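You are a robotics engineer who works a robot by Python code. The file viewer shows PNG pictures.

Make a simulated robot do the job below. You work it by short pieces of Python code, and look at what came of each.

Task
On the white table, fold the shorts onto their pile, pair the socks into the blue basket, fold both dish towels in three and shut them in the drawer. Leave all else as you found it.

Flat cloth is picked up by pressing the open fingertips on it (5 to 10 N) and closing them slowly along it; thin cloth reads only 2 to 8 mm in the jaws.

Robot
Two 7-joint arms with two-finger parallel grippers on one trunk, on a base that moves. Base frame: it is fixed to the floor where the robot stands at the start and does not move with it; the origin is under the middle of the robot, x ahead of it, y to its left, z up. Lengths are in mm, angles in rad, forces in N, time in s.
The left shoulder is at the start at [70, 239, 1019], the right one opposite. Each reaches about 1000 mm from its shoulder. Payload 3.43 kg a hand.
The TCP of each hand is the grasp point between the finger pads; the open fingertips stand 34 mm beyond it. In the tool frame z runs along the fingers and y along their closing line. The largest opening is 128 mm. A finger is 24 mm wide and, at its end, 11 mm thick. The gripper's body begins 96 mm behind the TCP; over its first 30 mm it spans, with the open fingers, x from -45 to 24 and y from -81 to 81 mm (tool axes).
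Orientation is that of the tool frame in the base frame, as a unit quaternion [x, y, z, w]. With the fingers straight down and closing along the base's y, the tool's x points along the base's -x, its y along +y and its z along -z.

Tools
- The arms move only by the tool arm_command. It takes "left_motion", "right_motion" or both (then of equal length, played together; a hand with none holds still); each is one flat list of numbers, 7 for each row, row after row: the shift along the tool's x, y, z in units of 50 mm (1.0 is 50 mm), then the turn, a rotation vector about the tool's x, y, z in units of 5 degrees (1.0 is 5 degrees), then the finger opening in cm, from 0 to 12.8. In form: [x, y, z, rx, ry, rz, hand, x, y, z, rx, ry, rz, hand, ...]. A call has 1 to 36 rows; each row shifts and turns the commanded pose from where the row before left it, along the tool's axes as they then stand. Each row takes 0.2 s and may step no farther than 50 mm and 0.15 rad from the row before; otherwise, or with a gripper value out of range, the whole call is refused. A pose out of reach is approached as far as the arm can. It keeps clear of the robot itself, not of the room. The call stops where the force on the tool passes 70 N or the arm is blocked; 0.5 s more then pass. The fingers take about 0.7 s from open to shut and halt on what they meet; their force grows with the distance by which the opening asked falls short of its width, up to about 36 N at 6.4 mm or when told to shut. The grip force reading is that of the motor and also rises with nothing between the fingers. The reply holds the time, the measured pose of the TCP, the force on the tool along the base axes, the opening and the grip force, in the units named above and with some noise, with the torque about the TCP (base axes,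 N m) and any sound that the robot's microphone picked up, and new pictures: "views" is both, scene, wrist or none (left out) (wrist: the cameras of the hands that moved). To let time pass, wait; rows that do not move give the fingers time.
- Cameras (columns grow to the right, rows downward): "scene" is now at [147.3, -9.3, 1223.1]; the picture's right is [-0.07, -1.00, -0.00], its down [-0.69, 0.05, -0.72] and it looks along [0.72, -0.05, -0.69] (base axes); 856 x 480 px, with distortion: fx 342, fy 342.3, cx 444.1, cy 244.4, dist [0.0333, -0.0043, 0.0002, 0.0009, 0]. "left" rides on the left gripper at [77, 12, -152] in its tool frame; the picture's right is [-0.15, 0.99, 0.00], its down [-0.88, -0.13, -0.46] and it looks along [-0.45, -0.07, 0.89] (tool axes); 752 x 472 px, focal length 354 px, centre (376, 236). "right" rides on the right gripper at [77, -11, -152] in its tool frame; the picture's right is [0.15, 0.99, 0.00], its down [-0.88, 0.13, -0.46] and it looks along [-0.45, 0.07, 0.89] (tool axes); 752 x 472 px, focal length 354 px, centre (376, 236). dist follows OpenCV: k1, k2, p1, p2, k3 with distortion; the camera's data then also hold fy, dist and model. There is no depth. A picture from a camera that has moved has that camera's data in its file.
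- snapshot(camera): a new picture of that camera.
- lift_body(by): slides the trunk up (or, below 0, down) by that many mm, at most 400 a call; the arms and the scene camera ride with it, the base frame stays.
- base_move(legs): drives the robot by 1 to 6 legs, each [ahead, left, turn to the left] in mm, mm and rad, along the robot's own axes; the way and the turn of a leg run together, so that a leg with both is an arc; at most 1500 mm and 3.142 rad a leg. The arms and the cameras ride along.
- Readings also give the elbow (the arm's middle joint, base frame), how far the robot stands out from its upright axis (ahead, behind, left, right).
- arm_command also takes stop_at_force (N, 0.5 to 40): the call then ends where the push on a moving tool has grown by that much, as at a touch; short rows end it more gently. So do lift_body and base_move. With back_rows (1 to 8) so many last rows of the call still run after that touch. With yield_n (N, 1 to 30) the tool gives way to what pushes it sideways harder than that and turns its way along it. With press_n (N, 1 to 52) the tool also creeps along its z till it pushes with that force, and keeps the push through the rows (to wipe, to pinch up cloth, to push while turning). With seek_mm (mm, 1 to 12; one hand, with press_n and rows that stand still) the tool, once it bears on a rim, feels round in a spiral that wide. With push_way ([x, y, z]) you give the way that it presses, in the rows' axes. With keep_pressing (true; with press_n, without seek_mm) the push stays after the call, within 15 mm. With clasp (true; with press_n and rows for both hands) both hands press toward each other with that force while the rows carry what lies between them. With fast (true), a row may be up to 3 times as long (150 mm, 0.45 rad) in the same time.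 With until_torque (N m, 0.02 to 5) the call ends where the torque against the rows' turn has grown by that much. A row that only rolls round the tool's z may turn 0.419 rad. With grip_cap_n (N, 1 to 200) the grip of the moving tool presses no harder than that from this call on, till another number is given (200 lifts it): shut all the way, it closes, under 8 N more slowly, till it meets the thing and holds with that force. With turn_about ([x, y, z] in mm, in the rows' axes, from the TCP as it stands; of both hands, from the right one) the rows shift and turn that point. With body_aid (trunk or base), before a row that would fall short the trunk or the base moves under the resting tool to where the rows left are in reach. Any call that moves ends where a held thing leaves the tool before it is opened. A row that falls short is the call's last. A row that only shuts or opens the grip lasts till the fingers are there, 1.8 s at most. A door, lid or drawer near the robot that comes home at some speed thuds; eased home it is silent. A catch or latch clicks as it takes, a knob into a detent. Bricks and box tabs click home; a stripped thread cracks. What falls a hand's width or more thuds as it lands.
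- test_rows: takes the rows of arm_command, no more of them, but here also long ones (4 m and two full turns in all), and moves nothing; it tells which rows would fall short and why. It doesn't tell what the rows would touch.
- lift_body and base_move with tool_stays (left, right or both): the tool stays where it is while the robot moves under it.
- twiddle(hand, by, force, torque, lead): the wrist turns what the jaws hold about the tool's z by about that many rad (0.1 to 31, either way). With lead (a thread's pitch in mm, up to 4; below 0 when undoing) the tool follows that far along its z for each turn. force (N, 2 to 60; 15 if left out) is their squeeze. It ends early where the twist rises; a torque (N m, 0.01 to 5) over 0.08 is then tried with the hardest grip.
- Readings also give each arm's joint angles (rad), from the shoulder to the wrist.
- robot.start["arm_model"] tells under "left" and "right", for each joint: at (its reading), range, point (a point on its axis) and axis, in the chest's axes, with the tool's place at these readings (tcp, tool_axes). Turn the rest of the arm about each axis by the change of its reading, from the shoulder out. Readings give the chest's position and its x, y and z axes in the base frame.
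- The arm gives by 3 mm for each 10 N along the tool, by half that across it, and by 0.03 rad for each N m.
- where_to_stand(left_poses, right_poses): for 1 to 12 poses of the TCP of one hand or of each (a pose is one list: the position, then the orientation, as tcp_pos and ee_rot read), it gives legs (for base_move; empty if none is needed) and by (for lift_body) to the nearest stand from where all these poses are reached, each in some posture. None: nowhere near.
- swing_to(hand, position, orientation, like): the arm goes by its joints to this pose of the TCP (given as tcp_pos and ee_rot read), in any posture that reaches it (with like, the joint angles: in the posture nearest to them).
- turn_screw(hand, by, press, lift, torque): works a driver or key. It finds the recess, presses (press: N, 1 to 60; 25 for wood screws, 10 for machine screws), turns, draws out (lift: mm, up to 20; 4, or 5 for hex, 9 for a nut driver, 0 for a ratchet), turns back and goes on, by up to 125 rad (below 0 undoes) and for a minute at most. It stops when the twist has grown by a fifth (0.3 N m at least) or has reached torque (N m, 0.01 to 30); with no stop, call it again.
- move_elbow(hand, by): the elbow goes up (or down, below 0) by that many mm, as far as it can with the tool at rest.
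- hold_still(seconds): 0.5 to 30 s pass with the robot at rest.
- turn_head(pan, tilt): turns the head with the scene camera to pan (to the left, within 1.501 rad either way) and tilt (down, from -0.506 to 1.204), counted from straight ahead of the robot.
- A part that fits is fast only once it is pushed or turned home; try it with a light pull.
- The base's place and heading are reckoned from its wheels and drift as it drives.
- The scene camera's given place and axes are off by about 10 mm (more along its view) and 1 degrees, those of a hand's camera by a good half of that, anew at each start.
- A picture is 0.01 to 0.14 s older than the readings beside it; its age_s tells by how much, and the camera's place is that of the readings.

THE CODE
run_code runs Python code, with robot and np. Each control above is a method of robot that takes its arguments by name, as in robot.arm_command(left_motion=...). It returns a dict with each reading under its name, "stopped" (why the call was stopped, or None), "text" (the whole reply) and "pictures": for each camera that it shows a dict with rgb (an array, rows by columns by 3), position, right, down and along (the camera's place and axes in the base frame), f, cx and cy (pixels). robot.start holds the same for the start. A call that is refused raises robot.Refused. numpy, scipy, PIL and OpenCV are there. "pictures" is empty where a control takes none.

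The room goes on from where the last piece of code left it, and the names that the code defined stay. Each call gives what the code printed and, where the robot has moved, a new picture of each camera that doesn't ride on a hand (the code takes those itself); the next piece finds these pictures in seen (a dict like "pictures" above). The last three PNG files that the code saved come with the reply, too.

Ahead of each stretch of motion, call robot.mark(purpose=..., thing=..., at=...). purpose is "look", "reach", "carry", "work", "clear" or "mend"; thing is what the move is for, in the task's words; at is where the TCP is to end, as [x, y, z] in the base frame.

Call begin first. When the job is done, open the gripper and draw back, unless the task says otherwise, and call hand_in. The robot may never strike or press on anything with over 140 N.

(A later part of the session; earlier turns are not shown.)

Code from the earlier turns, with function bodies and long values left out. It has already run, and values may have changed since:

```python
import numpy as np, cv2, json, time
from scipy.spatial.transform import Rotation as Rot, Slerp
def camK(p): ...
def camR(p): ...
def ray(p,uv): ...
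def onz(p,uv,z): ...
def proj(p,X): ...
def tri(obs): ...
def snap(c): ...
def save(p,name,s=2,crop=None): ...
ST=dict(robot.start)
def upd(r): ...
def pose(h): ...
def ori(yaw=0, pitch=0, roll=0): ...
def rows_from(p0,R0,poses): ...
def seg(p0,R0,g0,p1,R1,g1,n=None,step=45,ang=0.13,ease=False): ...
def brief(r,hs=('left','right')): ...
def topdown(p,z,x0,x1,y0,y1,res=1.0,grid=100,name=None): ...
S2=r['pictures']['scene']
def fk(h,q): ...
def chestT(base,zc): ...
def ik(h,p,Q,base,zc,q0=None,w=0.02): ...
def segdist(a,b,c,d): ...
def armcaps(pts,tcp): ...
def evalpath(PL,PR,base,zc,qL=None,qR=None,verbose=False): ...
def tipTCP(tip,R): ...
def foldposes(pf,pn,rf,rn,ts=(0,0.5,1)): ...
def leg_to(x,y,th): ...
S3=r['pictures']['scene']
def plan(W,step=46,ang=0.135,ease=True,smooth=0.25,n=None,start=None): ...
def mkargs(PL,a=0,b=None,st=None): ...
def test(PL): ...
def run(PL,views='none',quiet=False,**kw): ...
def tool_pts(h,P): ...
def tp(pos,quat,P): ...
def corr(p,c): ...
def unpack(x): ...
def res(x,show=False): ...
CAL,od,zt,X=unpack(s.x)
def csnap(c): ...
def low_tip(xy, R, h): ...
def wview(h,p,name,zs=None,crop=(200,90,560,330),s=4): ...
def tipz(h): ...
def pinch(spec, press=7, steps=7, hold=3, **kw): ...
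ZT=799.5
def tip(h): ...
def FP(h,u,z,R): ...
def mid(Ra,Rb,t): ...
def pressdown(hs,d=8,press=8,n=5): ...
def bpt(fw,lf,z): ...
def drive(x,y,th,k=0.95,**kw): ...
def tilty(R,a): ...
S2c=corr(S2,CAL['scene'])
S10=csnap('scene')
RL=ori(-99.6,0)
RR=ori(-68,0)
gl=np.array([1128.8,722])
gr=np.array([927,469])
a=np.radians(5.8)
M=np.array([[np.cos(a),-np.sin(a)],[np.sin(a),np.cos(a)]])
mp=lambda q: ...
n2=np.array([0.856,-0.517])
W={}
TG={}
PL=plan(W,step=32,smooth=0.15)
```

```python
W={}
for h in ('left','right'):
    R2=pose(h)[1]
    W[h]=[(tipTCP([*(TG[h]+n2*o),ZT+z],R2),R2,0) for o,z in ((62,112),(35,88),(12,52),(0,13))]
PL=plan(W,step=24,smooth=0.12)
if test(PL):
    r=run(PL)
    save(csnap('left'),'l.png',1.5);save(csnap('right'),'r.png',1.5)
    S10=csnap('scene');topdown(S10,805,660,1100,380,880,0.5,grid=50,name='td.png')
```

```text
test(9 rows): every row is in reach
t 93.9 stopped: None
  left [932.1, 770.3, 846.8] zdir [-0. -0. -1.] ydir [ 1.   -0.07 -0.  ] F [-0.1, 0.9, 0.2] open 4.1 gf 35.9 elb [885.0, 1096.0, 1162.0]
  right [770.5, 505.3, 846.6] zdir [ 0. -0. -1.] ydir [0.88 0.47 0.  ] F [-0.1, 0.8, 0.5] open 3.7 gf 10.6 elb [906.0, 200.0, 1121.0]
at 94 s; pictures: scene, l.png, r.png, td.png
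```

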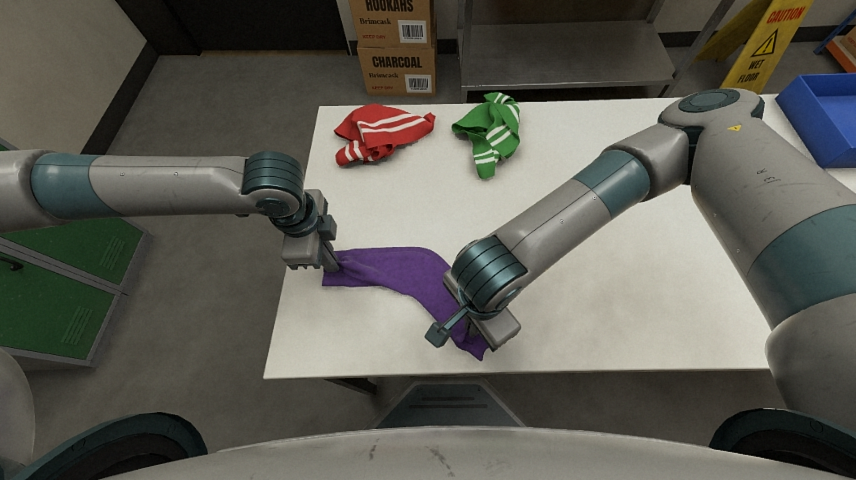

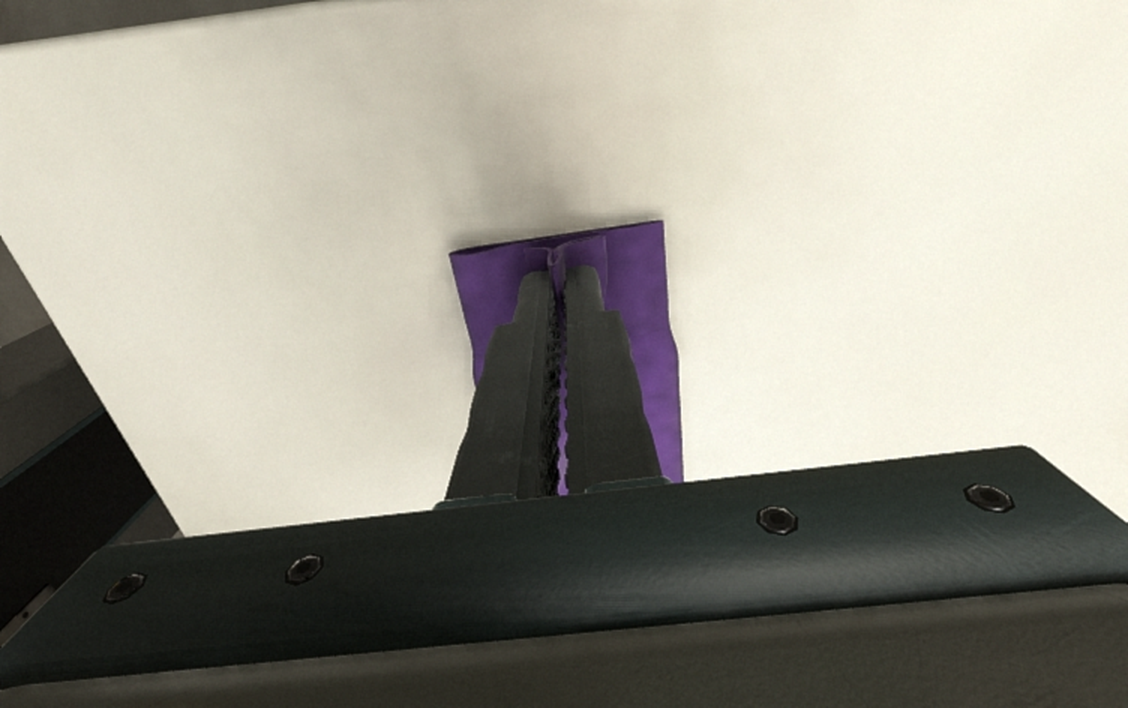

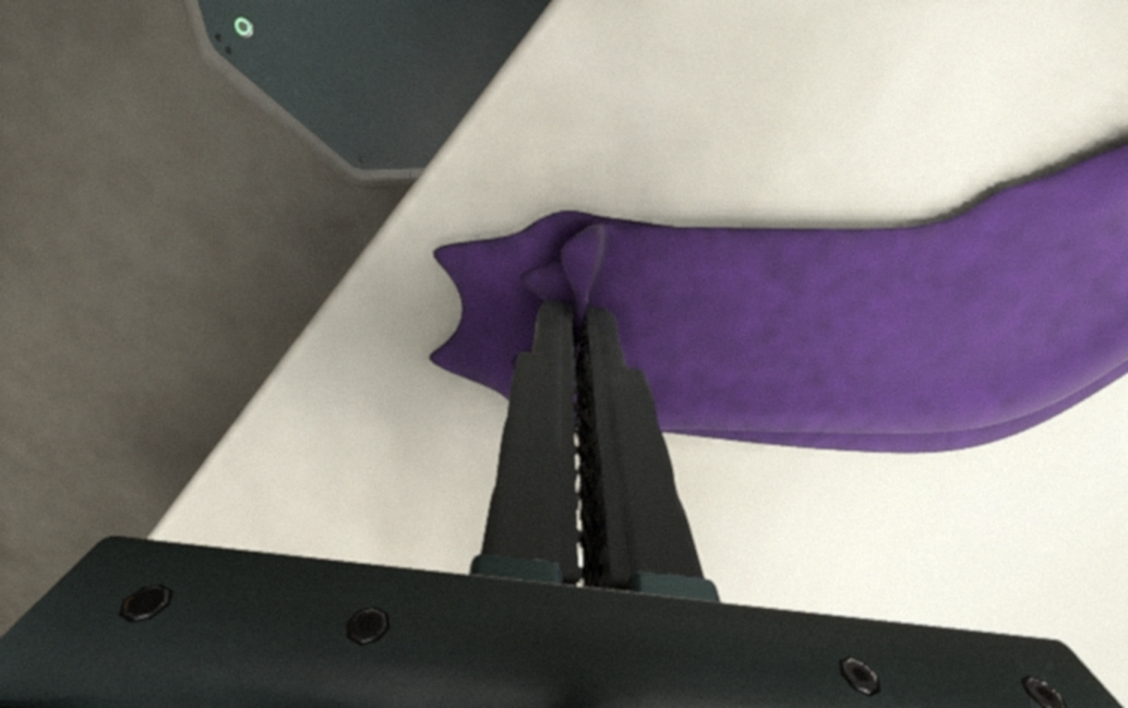

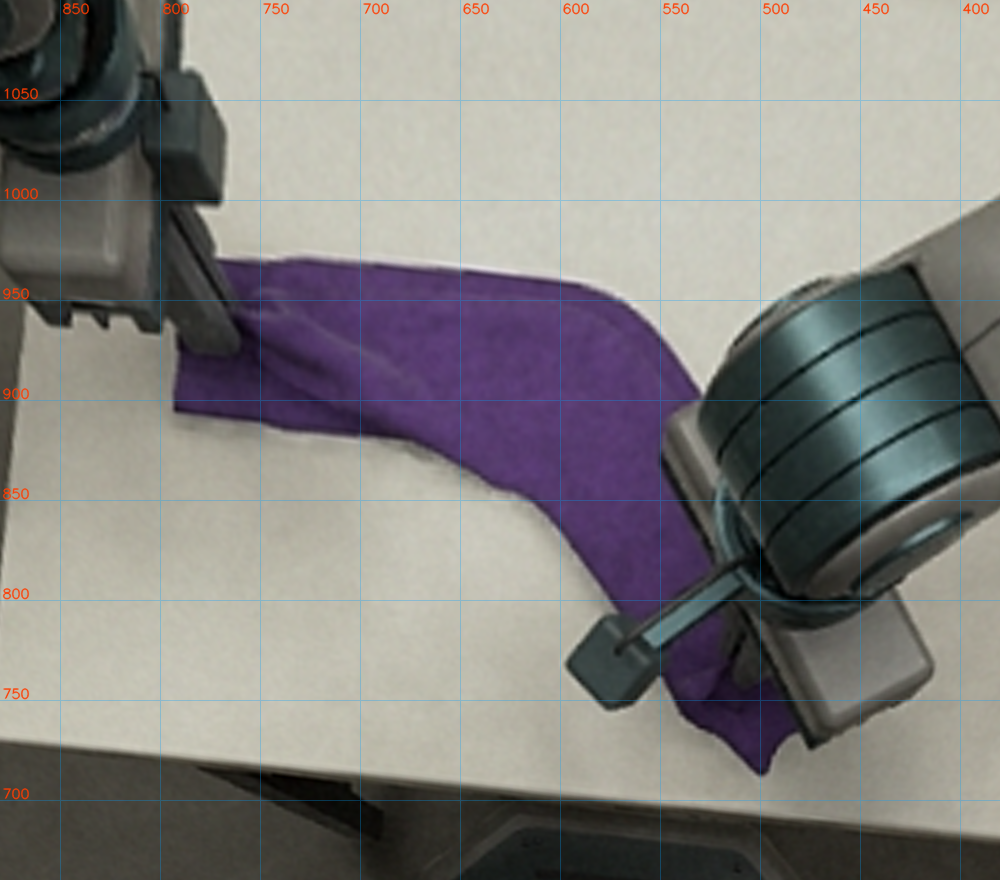

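```python
robot.mark(purpose='clear',thing='socks',at=[932,770,900])
PL={}
for h,sh in (('left',0),('right',-16)):
    p,R=pose(h);y=R.apply([0,1,0]);y[2]=0
    q=p.copy();q[2]=ZT+34+7.5
    PL[h]=[(q,R,0),(q+y*sh/3,R,14),(q+y*sh*2/3,R,25),(q+y*sh,R,36),(q+y*sh,R,36),(q+y*sh+[0,0,25],R,40)]
r=run(PL)
robot.mark(purpose='reach',thing='socks',at=[905,595,838])
RR=ori(-36,0);RL=ori(-75,0)
W={'left':[([925,830,930],ori(-88,0),50),([915,900,1000],RL,50),([910,915,1020],RL,50)],
   'right':[([815,520,905],ori(-53,0),50),(low_tip((900,590),RR,60),RR,56),(low_tip((904,596),RR,17),RR,56)]}
PL=plan(W,step=42)
if test(PL):
    r=run(PL)
    wview('right',csnap('right'),'r.png',s=2,crop=(0,0,752,360))
    S10=csnap('scene');topdown(S10,805,660,1100,380,880,0.5,grid=50,name='td.png')
```

```text
t 95.7 stopped: None
  left [932.2, 770.4, 865.3] zdir [-0. -0. -1.] ydir [ 1.   -0.07 -0.  ] F [0.1, 0.2, -0.4] open 40.0 gf 0.2 elb [886.0, 1099.0, 1171.0]
  right [756.8, 498.3, 865.8] zdir [-0. -0. -1.] ydir [ 0.88  0.47 -0.  ] F [0.7, 0.0, 0.1] open 40.3 gf 0.1 elb [908.0, 199.0, 1127.0]
test(7 rows): every row is in reach
t 97.7 stopped: None
  left [909.0, 914.7, 1020.9] zdir [ 0. -0. -1.] ydir [0.96 0.26 0.  ] F [0.5, 0.6, -0.1] open 50.0 gf 0.1 elb [743.0, 1210.0, 1260.0]
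  right [904.7, 595.0, 850.4] zdir [-0. -0. -1.] ydir [ 0.59  0.81 -0.  ] F [0.2, 0.1, 0.1] open 55.1 gf 0.0 elb [939.0, 268.0, 1170.0]
at 98 s; pictures: scene, r.png, td.png
```

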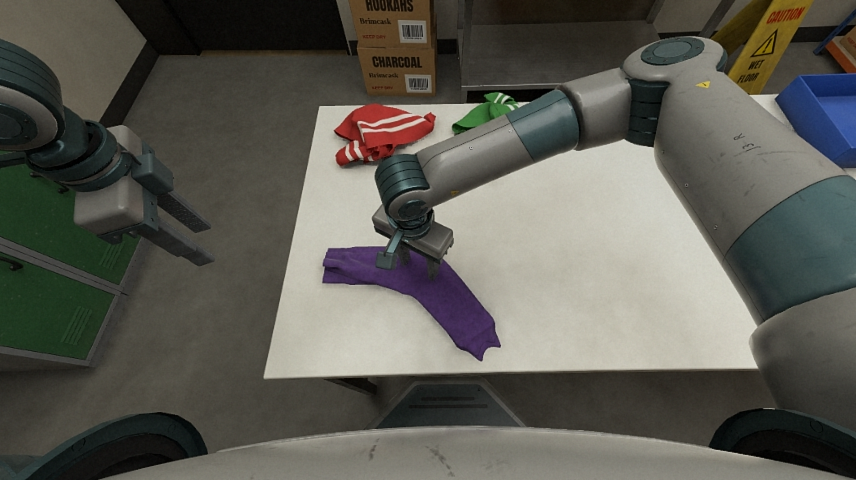

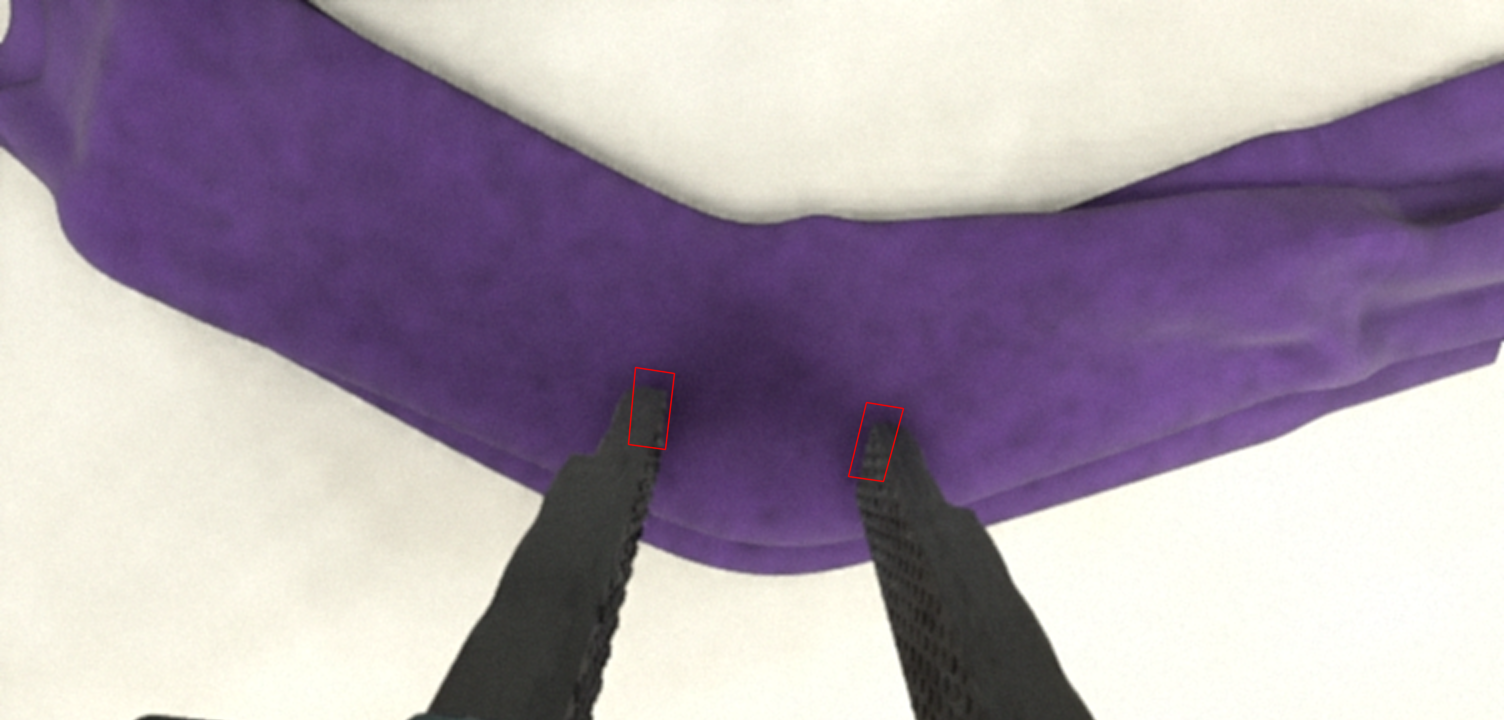

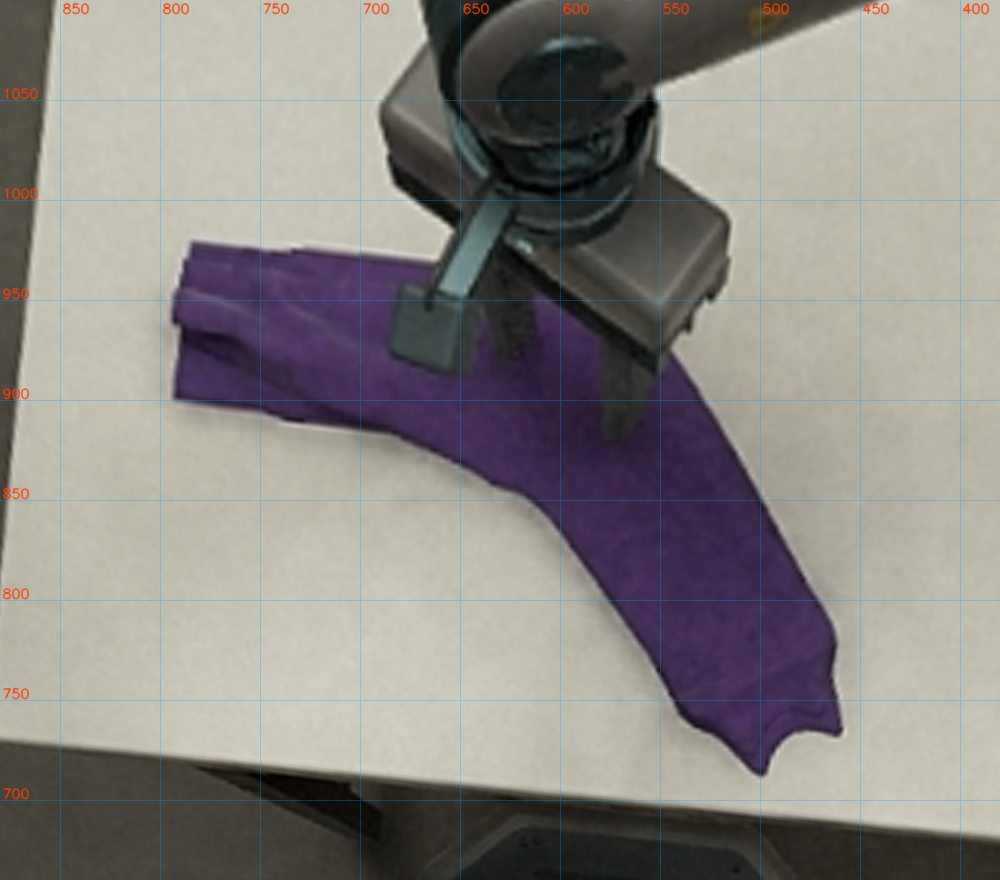

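```python
r=pressdown(['right'],d=11,press=8,n=4)
r=pinch({'right':0.01},press=8,steps=7,hold=2)
save(csnap('right'),'r0.png',1.5)
if ST['right_opening']>3:
    robot.mark(purpose='carry',thing='socks',at=[1178,-610,850])
    p,R=pose('right');RR=ori(-8,0)
    W={'right':[(p+[-8,5,90],R,0),(p+[0,-20,220],mid(R,RR,0.4),0),([990,470,1125],RR,0)]}
    PL=plan(W,step=38)
    if test(PL):
        r=run(PL)
        save(csnap('right'),'r.png',1.5)
```

```text
t 98.8 stopped: None
  right [904.0, 595.3, 838.0] zdir [ 0. -0. -1.] ydir [0.59 0.81 0.  ] F [-0.7, -1.3, 12.9] open 55.1 gf 0.0 elb [937.0, 269.0, 1162.0]
[np.float64(804.0)]
t 106.8 stopped: None
  right [903.9, 595.9, 838.4] zdir [ 0.  0. -1.] ydir [0.59 0.81 0.  ] F [0.4, -0.7, 8.2] open 7.0 gf 10.3 elb [937.0, 269.0, 1162.0]
test(11 rows): every row is in reach
t 109.7 stopped: None
  right [990.8, 469.4, 1123.0] zdir [-0.   -0.01 -1.  ] ydir [ 0.15  0.99 -0.01] F [0.8, 0.1, -0.6] open 6.7 gf 9.9 elb [904.0, 143.0, 1335.0]
at 110 s; pictures: scene, r0.png, r.png
```

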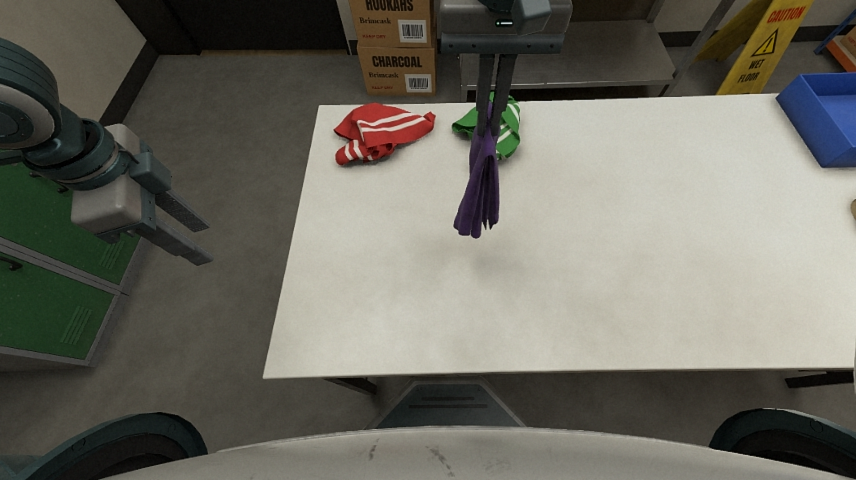

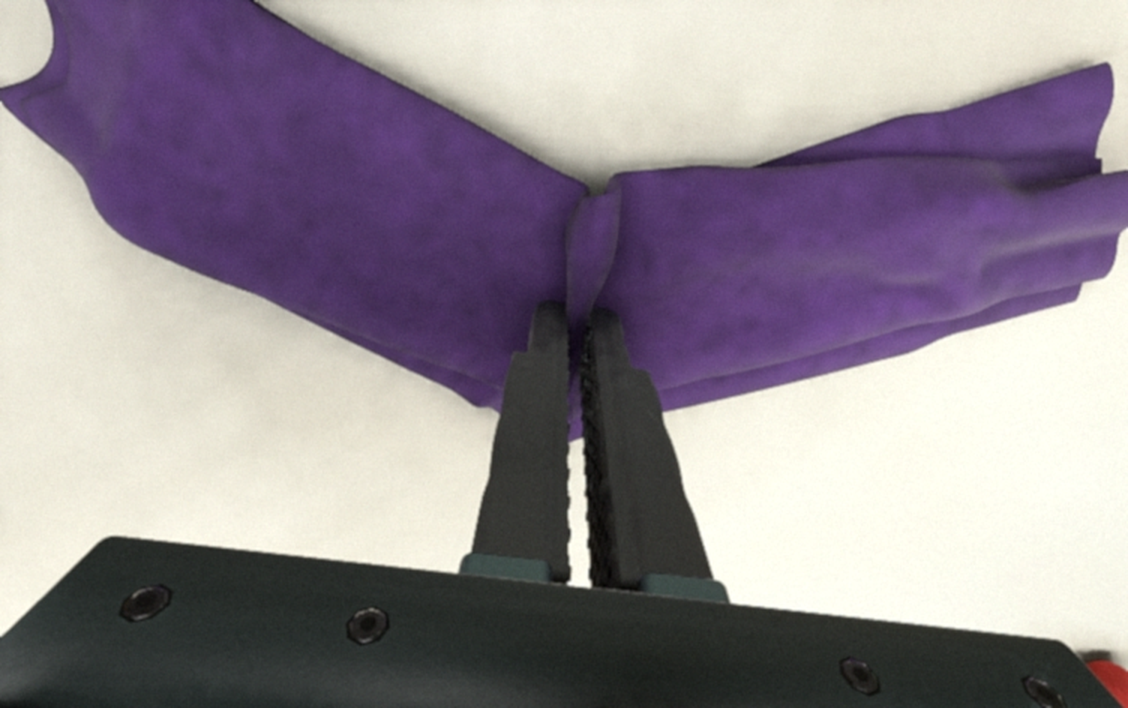

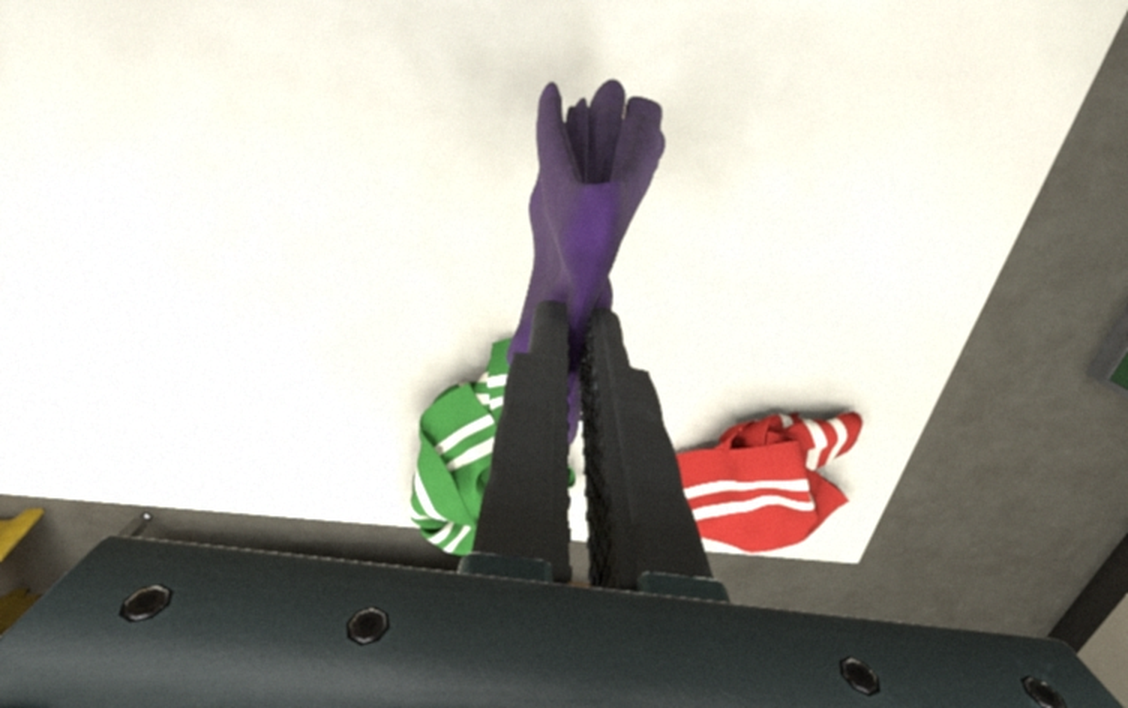

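```python
ST_a=csnap('scene');RT_a=csnap('right')
r=drive(425,-290,-0.075,k=0.98)
S11=csnap('scene');save(S11,'s.png');R5=csnap('right');save(R5,'r.png',1.5)
```

```text
t 116.7 stopped: None
  left [833.5, 36.8, 1019.9] zdir [ 0. -0. -1.] ydir [0.95 0.3  0.  ] F [0.6, 0.4, -0.4] open 50.0 gf 0.1 elb [655.0, 325.0, 1258.0]
  right [932.2, -404.3, 1122.8] zdir [-0.01 -0.   -1.  ] ydir [ 0.1   0.99 -0.  ] F [1.0, 0.5, -0.2] open 6.7 gf 10.2 elb [858.0, -736.0, 1334.0]
[421.1, -312.0, -0.076] [426.4, -309.8, 1266.0]
at 118 s; pictures: scene, s.png, r.png
```

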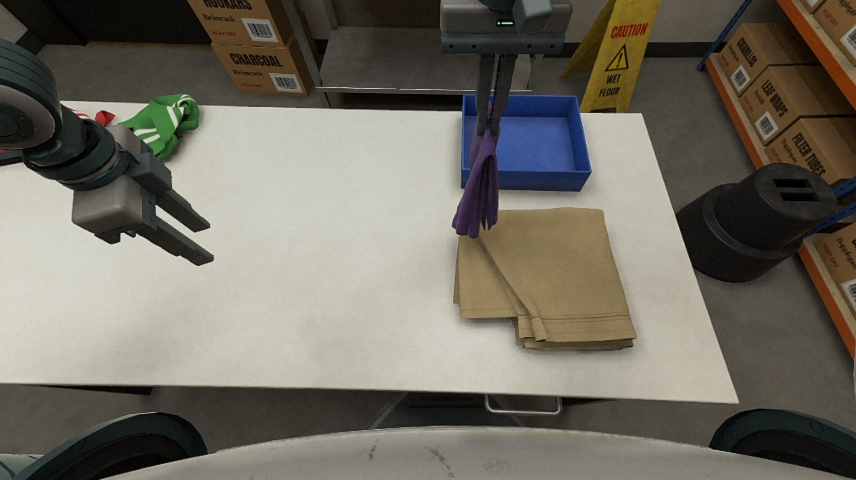

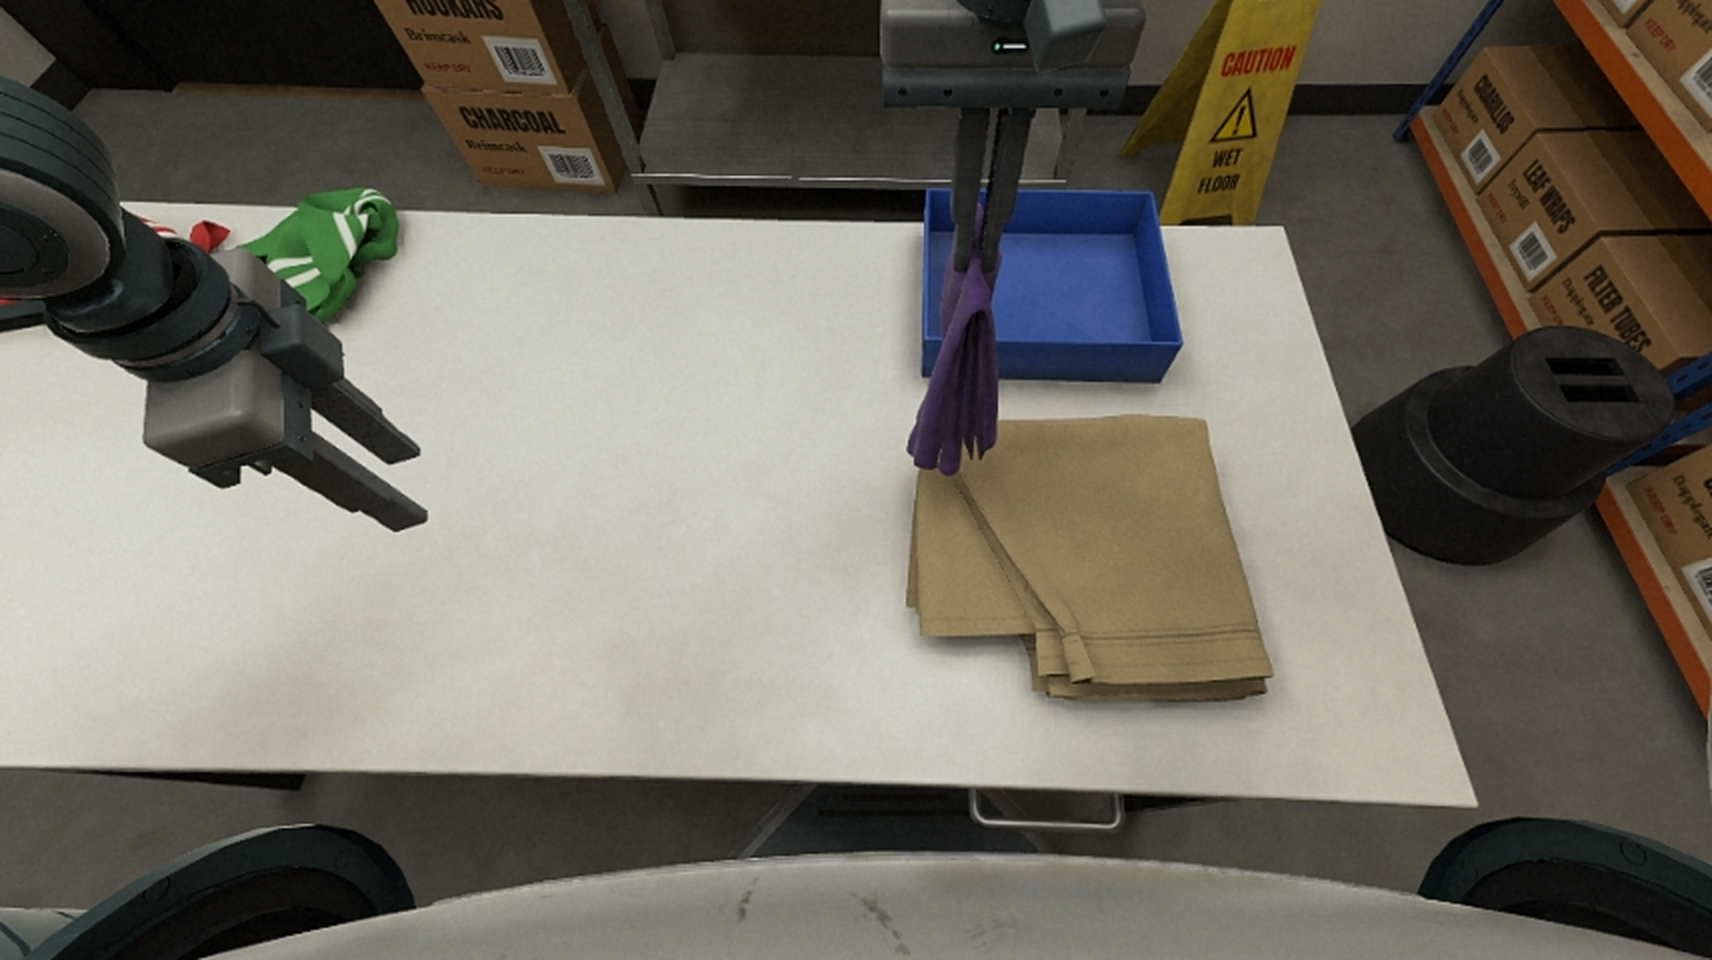

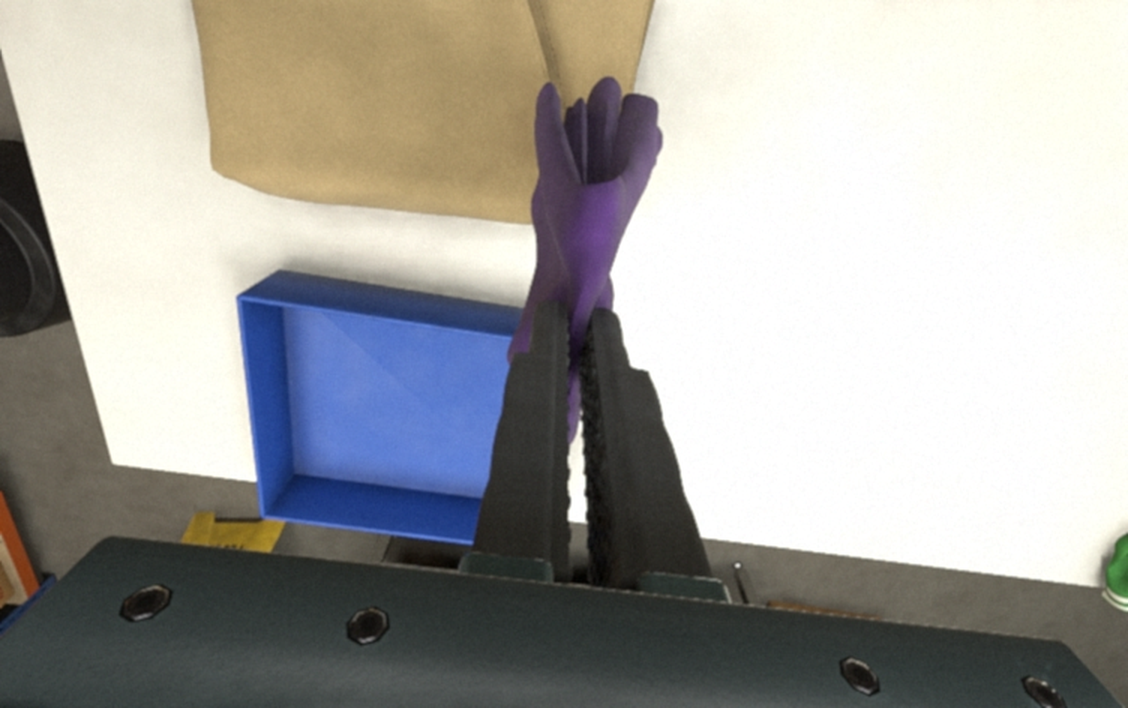

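```python
Bk=onz(S11,np.array([(921,339),(1183,343),(1154,192),(924,189)])/2,867);print(Bk.round())
print(tri([(S11,(1183/2,343/2)),(R5,(238/1.5,298/1.5))]),tri([(S11,(1154/2,192/2)),(R5,(263/1.5,517/1.5))]))
print('cuff end',tri([(S11,(950/2,473/2)),(R5,(607/1.5,78/1.5))]),tri([(S11,(925/2,466/2)),(R5,(642/1.5,96/1.5))]))
print('edge',onz(S11,np.array([(100,766),(1477,805),(1284,227)])/2,799.5).round())
```

```text
[[1043. -389.  867.]
 [1013. -669.  867.]
 [1247. -699.  867.]
 [1279. -417.  867.]]
(array([1016. , -671.5,  862.8]), array([0.4, 0.4])) (array([1259.8, -705. ,  855.4]), array([1.2, 1.2]))
cuff end (array([ 844.8, -390.8,  922.4]), array([0.4, 0.4])) (array([ 853.1, -369.6,  923.4]), array([0.2, 0.2]))
edge [[ 685.  363.  800.]
 [ 554. -813.  800.]
 [1244. -895.  800.]]
at 118 s; pictures: none, as the robot has not moved
```

```python
c=Bk.mean(0)[:2];a=np.radians(-6.3);eu=np.array([np.cos(a),np.sin(a)]);ev=np.array([-eu[1],eu[0]])
def bp(u,v,z,roll,g,pit=6):
    R=ori(-6.3,pit,roll);return (tipTCP([*(c+eu*u+ev*v),802+z],R),R,g)
W={'right':[bp(25,82,282,0,0),bp(25,82,200,0,0),bp(25,48,165,3,0),bp(25,0,115,6,0),bp(25,-48,62,10,0),bp(25,-84,20,14,0)]}
PL=plan(W,step=36,smooth=0.12)
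if test(PL):
    r=run(PL)
    save(csnap('right'),'r.png',1.5)
```

```text
test(18 rows): every row is in reach
t 121.9 stopped: None
  right [1157.9, -638.9, 855.6] zdir [ 0.13  0.23 -0.97] ydir [0.08 0.97 0.24] F [0.8, 1.7, 0.4] open 6.7 gf 9.8 elb [812.0, -799.0, 1163.0]
at 122 s; pictures: scene, r.png
```

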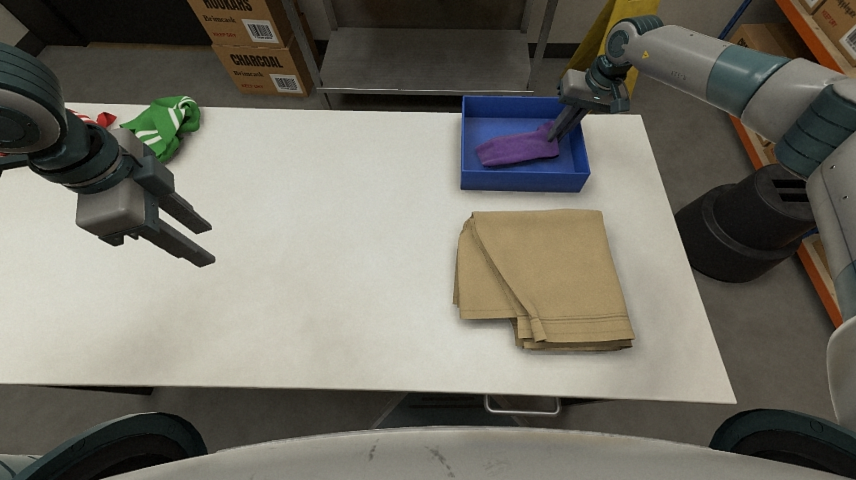

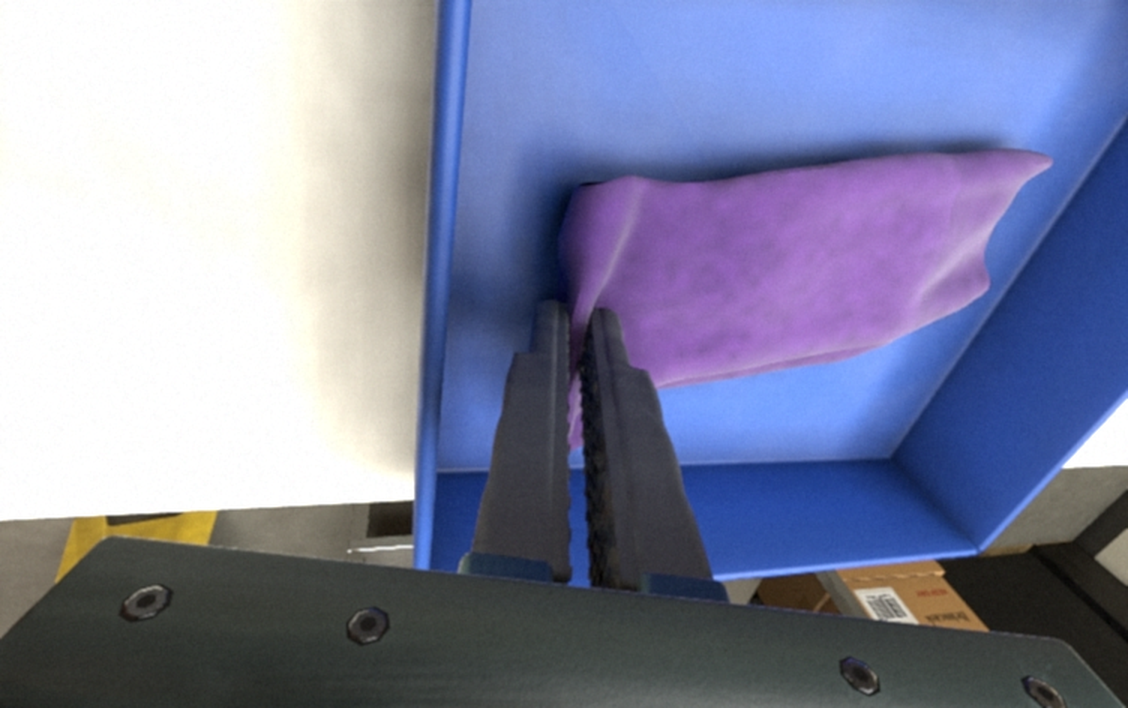

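```python
robot.mark(purpose='clear',thing='socks',at=[1000,-560,1030])
p,R=pose('right');z=R.apply([0,0,1])
L=[(p+[0,1,2],R,14),(p+[0,2,4],R,24),(p+[0,2,8],R,24)]
L+=seg(*L[-1],p+[-5,-4,80],R,24,n=2)
Rn=ori(-6,0)
L+=seg(*L[-1],[1080,-610,1010],mid(R,Rn,0.5),40,n=3)
L+=seg(*L[-1],[960,-580,1030],Rn,50,n=4)
PL={'right':L}
if test(PL):
    r=run(PL)
    S11=csnap('scene');save(S11,'s.png',6,(440,80,620,210));save(csnap('right'),'r.png',1.5)
```

```text
test(12 rows): every row is in reach
t 125.7 stopped: None
  right [958.8, -581.1, 1029.8] zdir [ 0.01  0.   -1.  ] ydir [0.11 0.99 0.  ] F [1.0, 0.4, 0.2] open 50.3 gf 0.1 elb [771.0, -867.0, 1268.0]
at 126 s; pictures: scene, s.png, r.png
```

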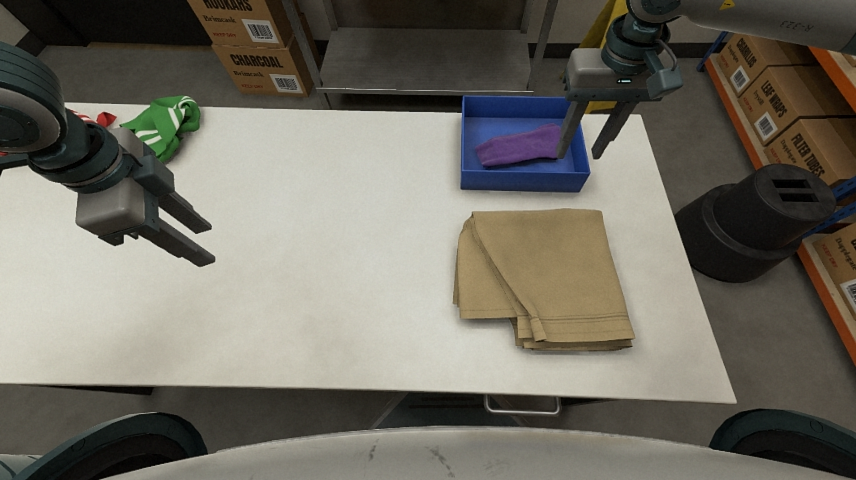

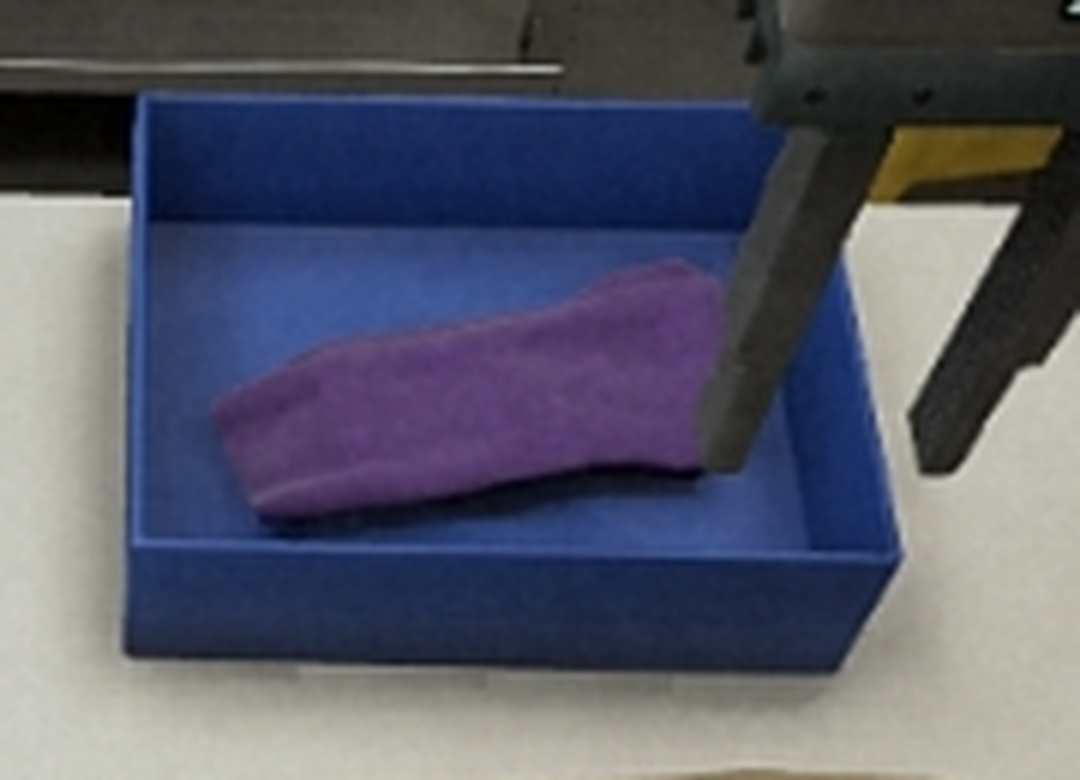

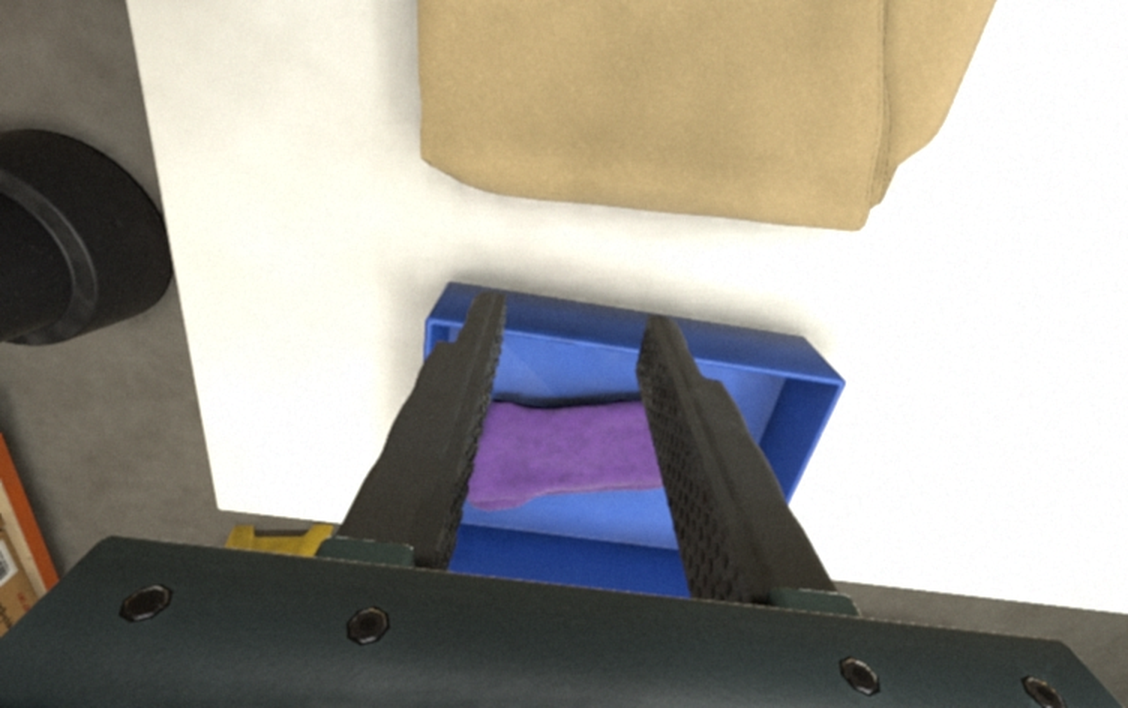

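```python
save(ST_a,'a.png',9,(325,85,445,180));save(S10,'b.png',10,(440,80,540,190));save(S3,'c.png',8,(70,85,290,190))
```

```text
at 126 s; pictures: a.png, b.png, c.png
```

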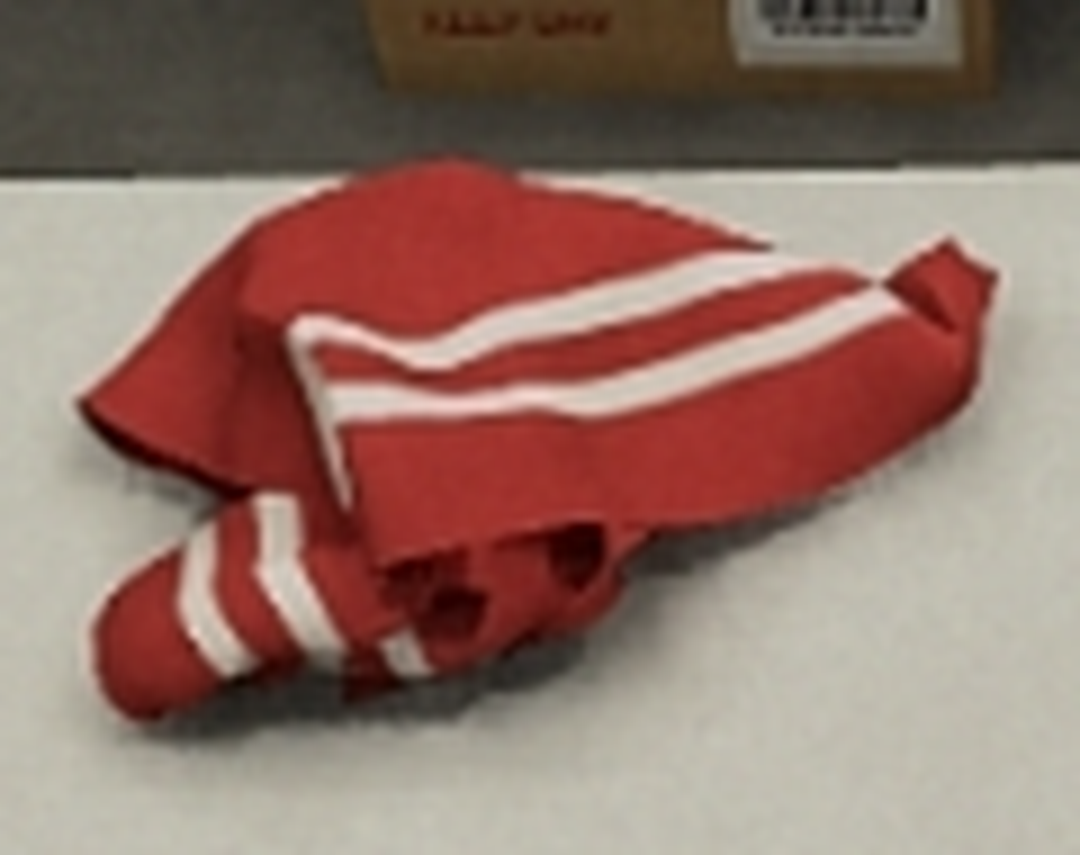

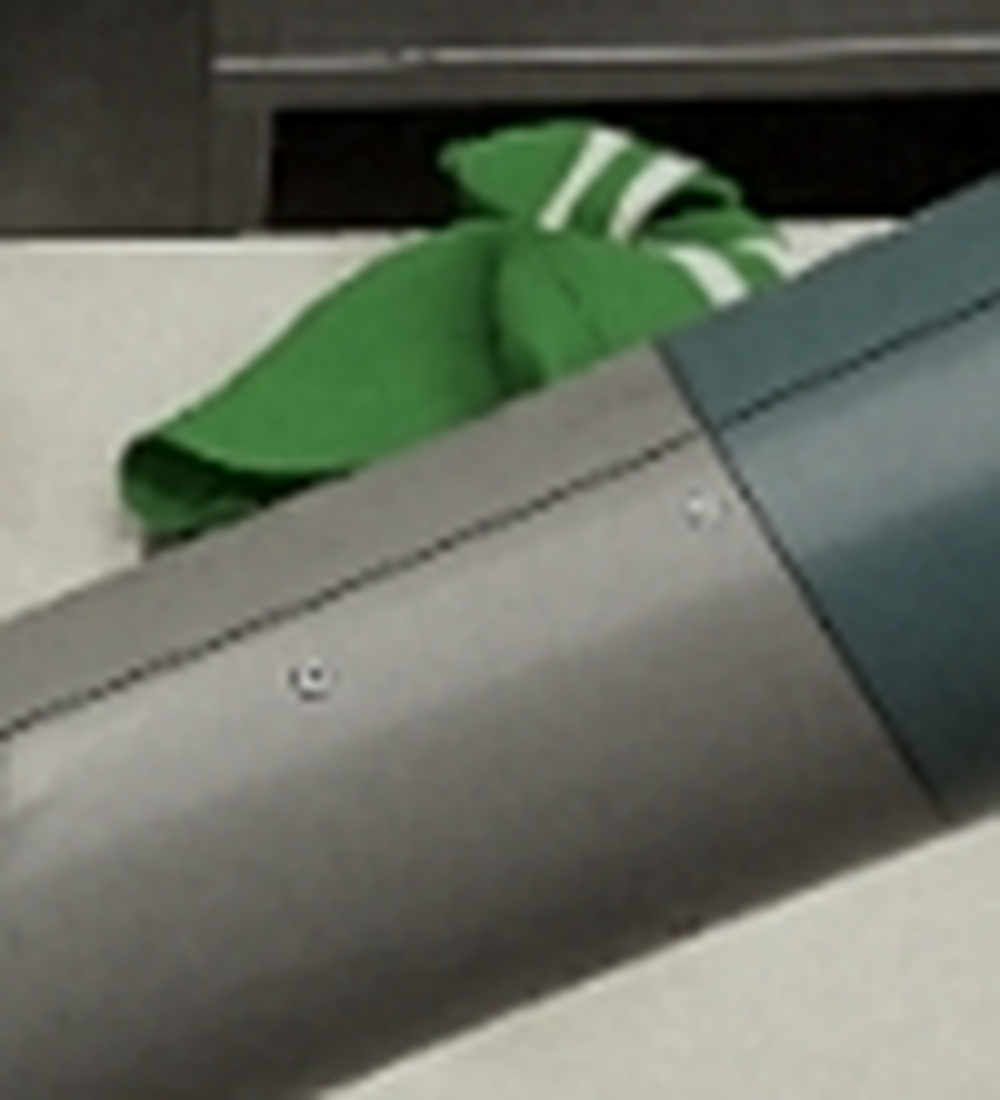

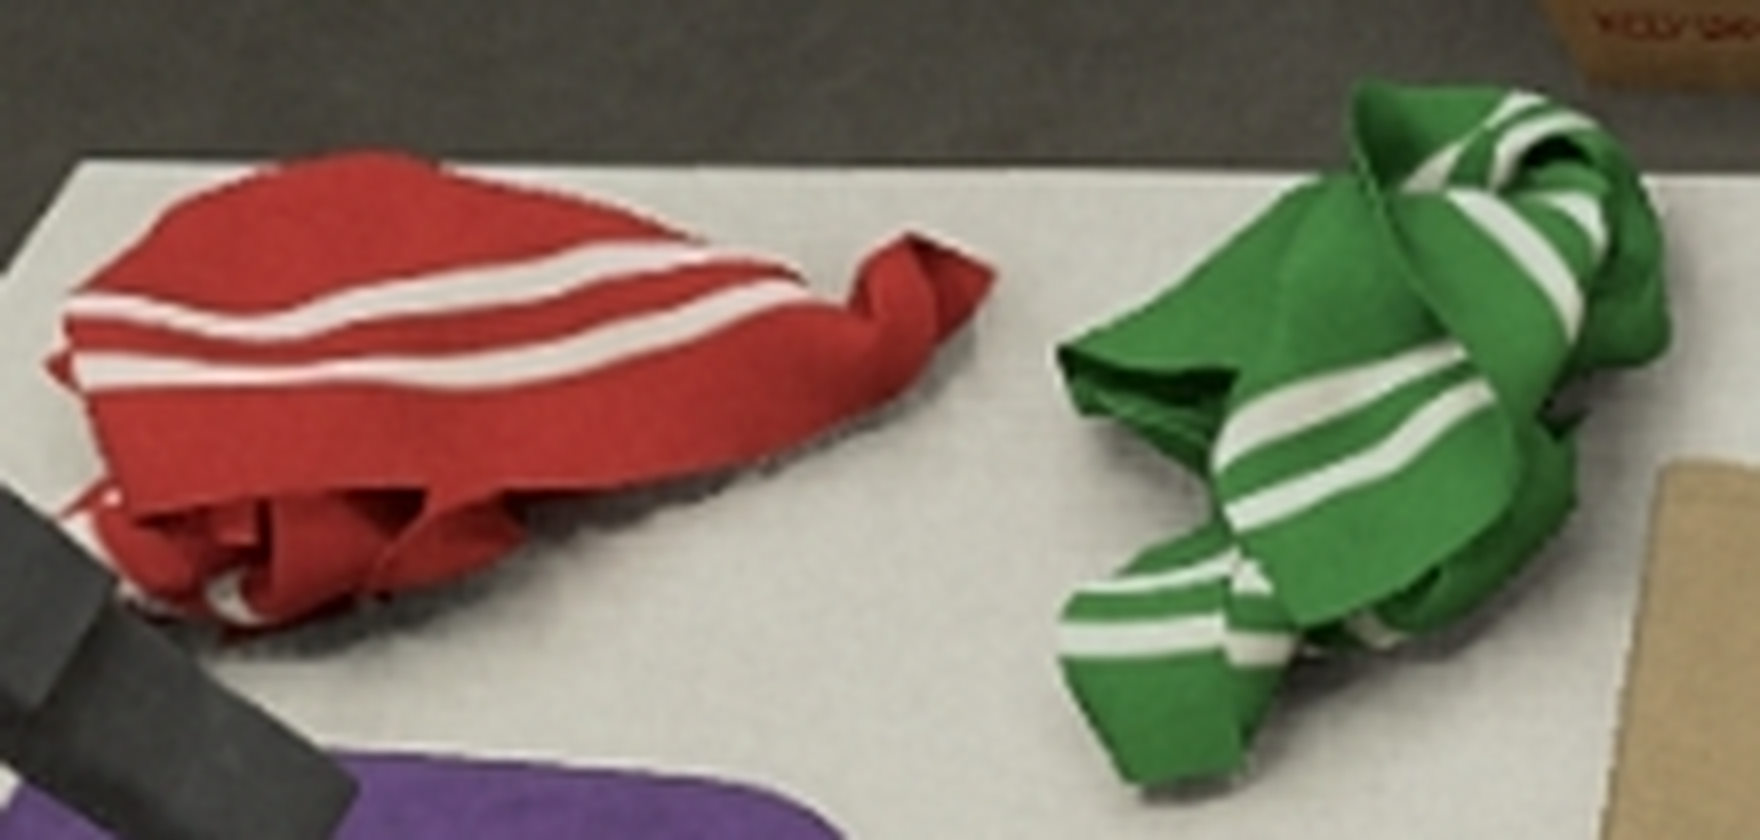

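```python
robot.mark(purpose='reach',thing='green dish towel',at=[1190,385,880])
r=drive(490,400,-0.095,k=0.98)
S12=csnap('scene');save(S12,'s.png')
print('edge',onz(S12,np.array([(100,766),(1477,805),(1284,227)])/2,799.5).round())
```

```text
t 129.9 stopped: None
  left [892.1, 734.0, 1020.2] zdir [ 0.  0. -1.] ydir [0.95 0.3  0.  ] F [0.0, 0.8, -0.1] open 50.0 gf 0.1 elb [713.0, 1023.0, 1261.0]
  right [1019.3, 119.2, 1029.4] zdir [ 0.01  0.   -1.  ] ydir [0.1  0.99 0.  ] F [0.2, 0.2, 0.2] open 50.3 gf 0.1 elb [832.0, -168.0, 1268.0]
[483.8, 385.1, -0.073] [485.5, 386.0, 1270.2]
edge [[ 743. 1066.  800.]
 [ 615. -119.  800.]
 [1309. -199.  800.]]
at 130 s; pictures: scene, s.png
```

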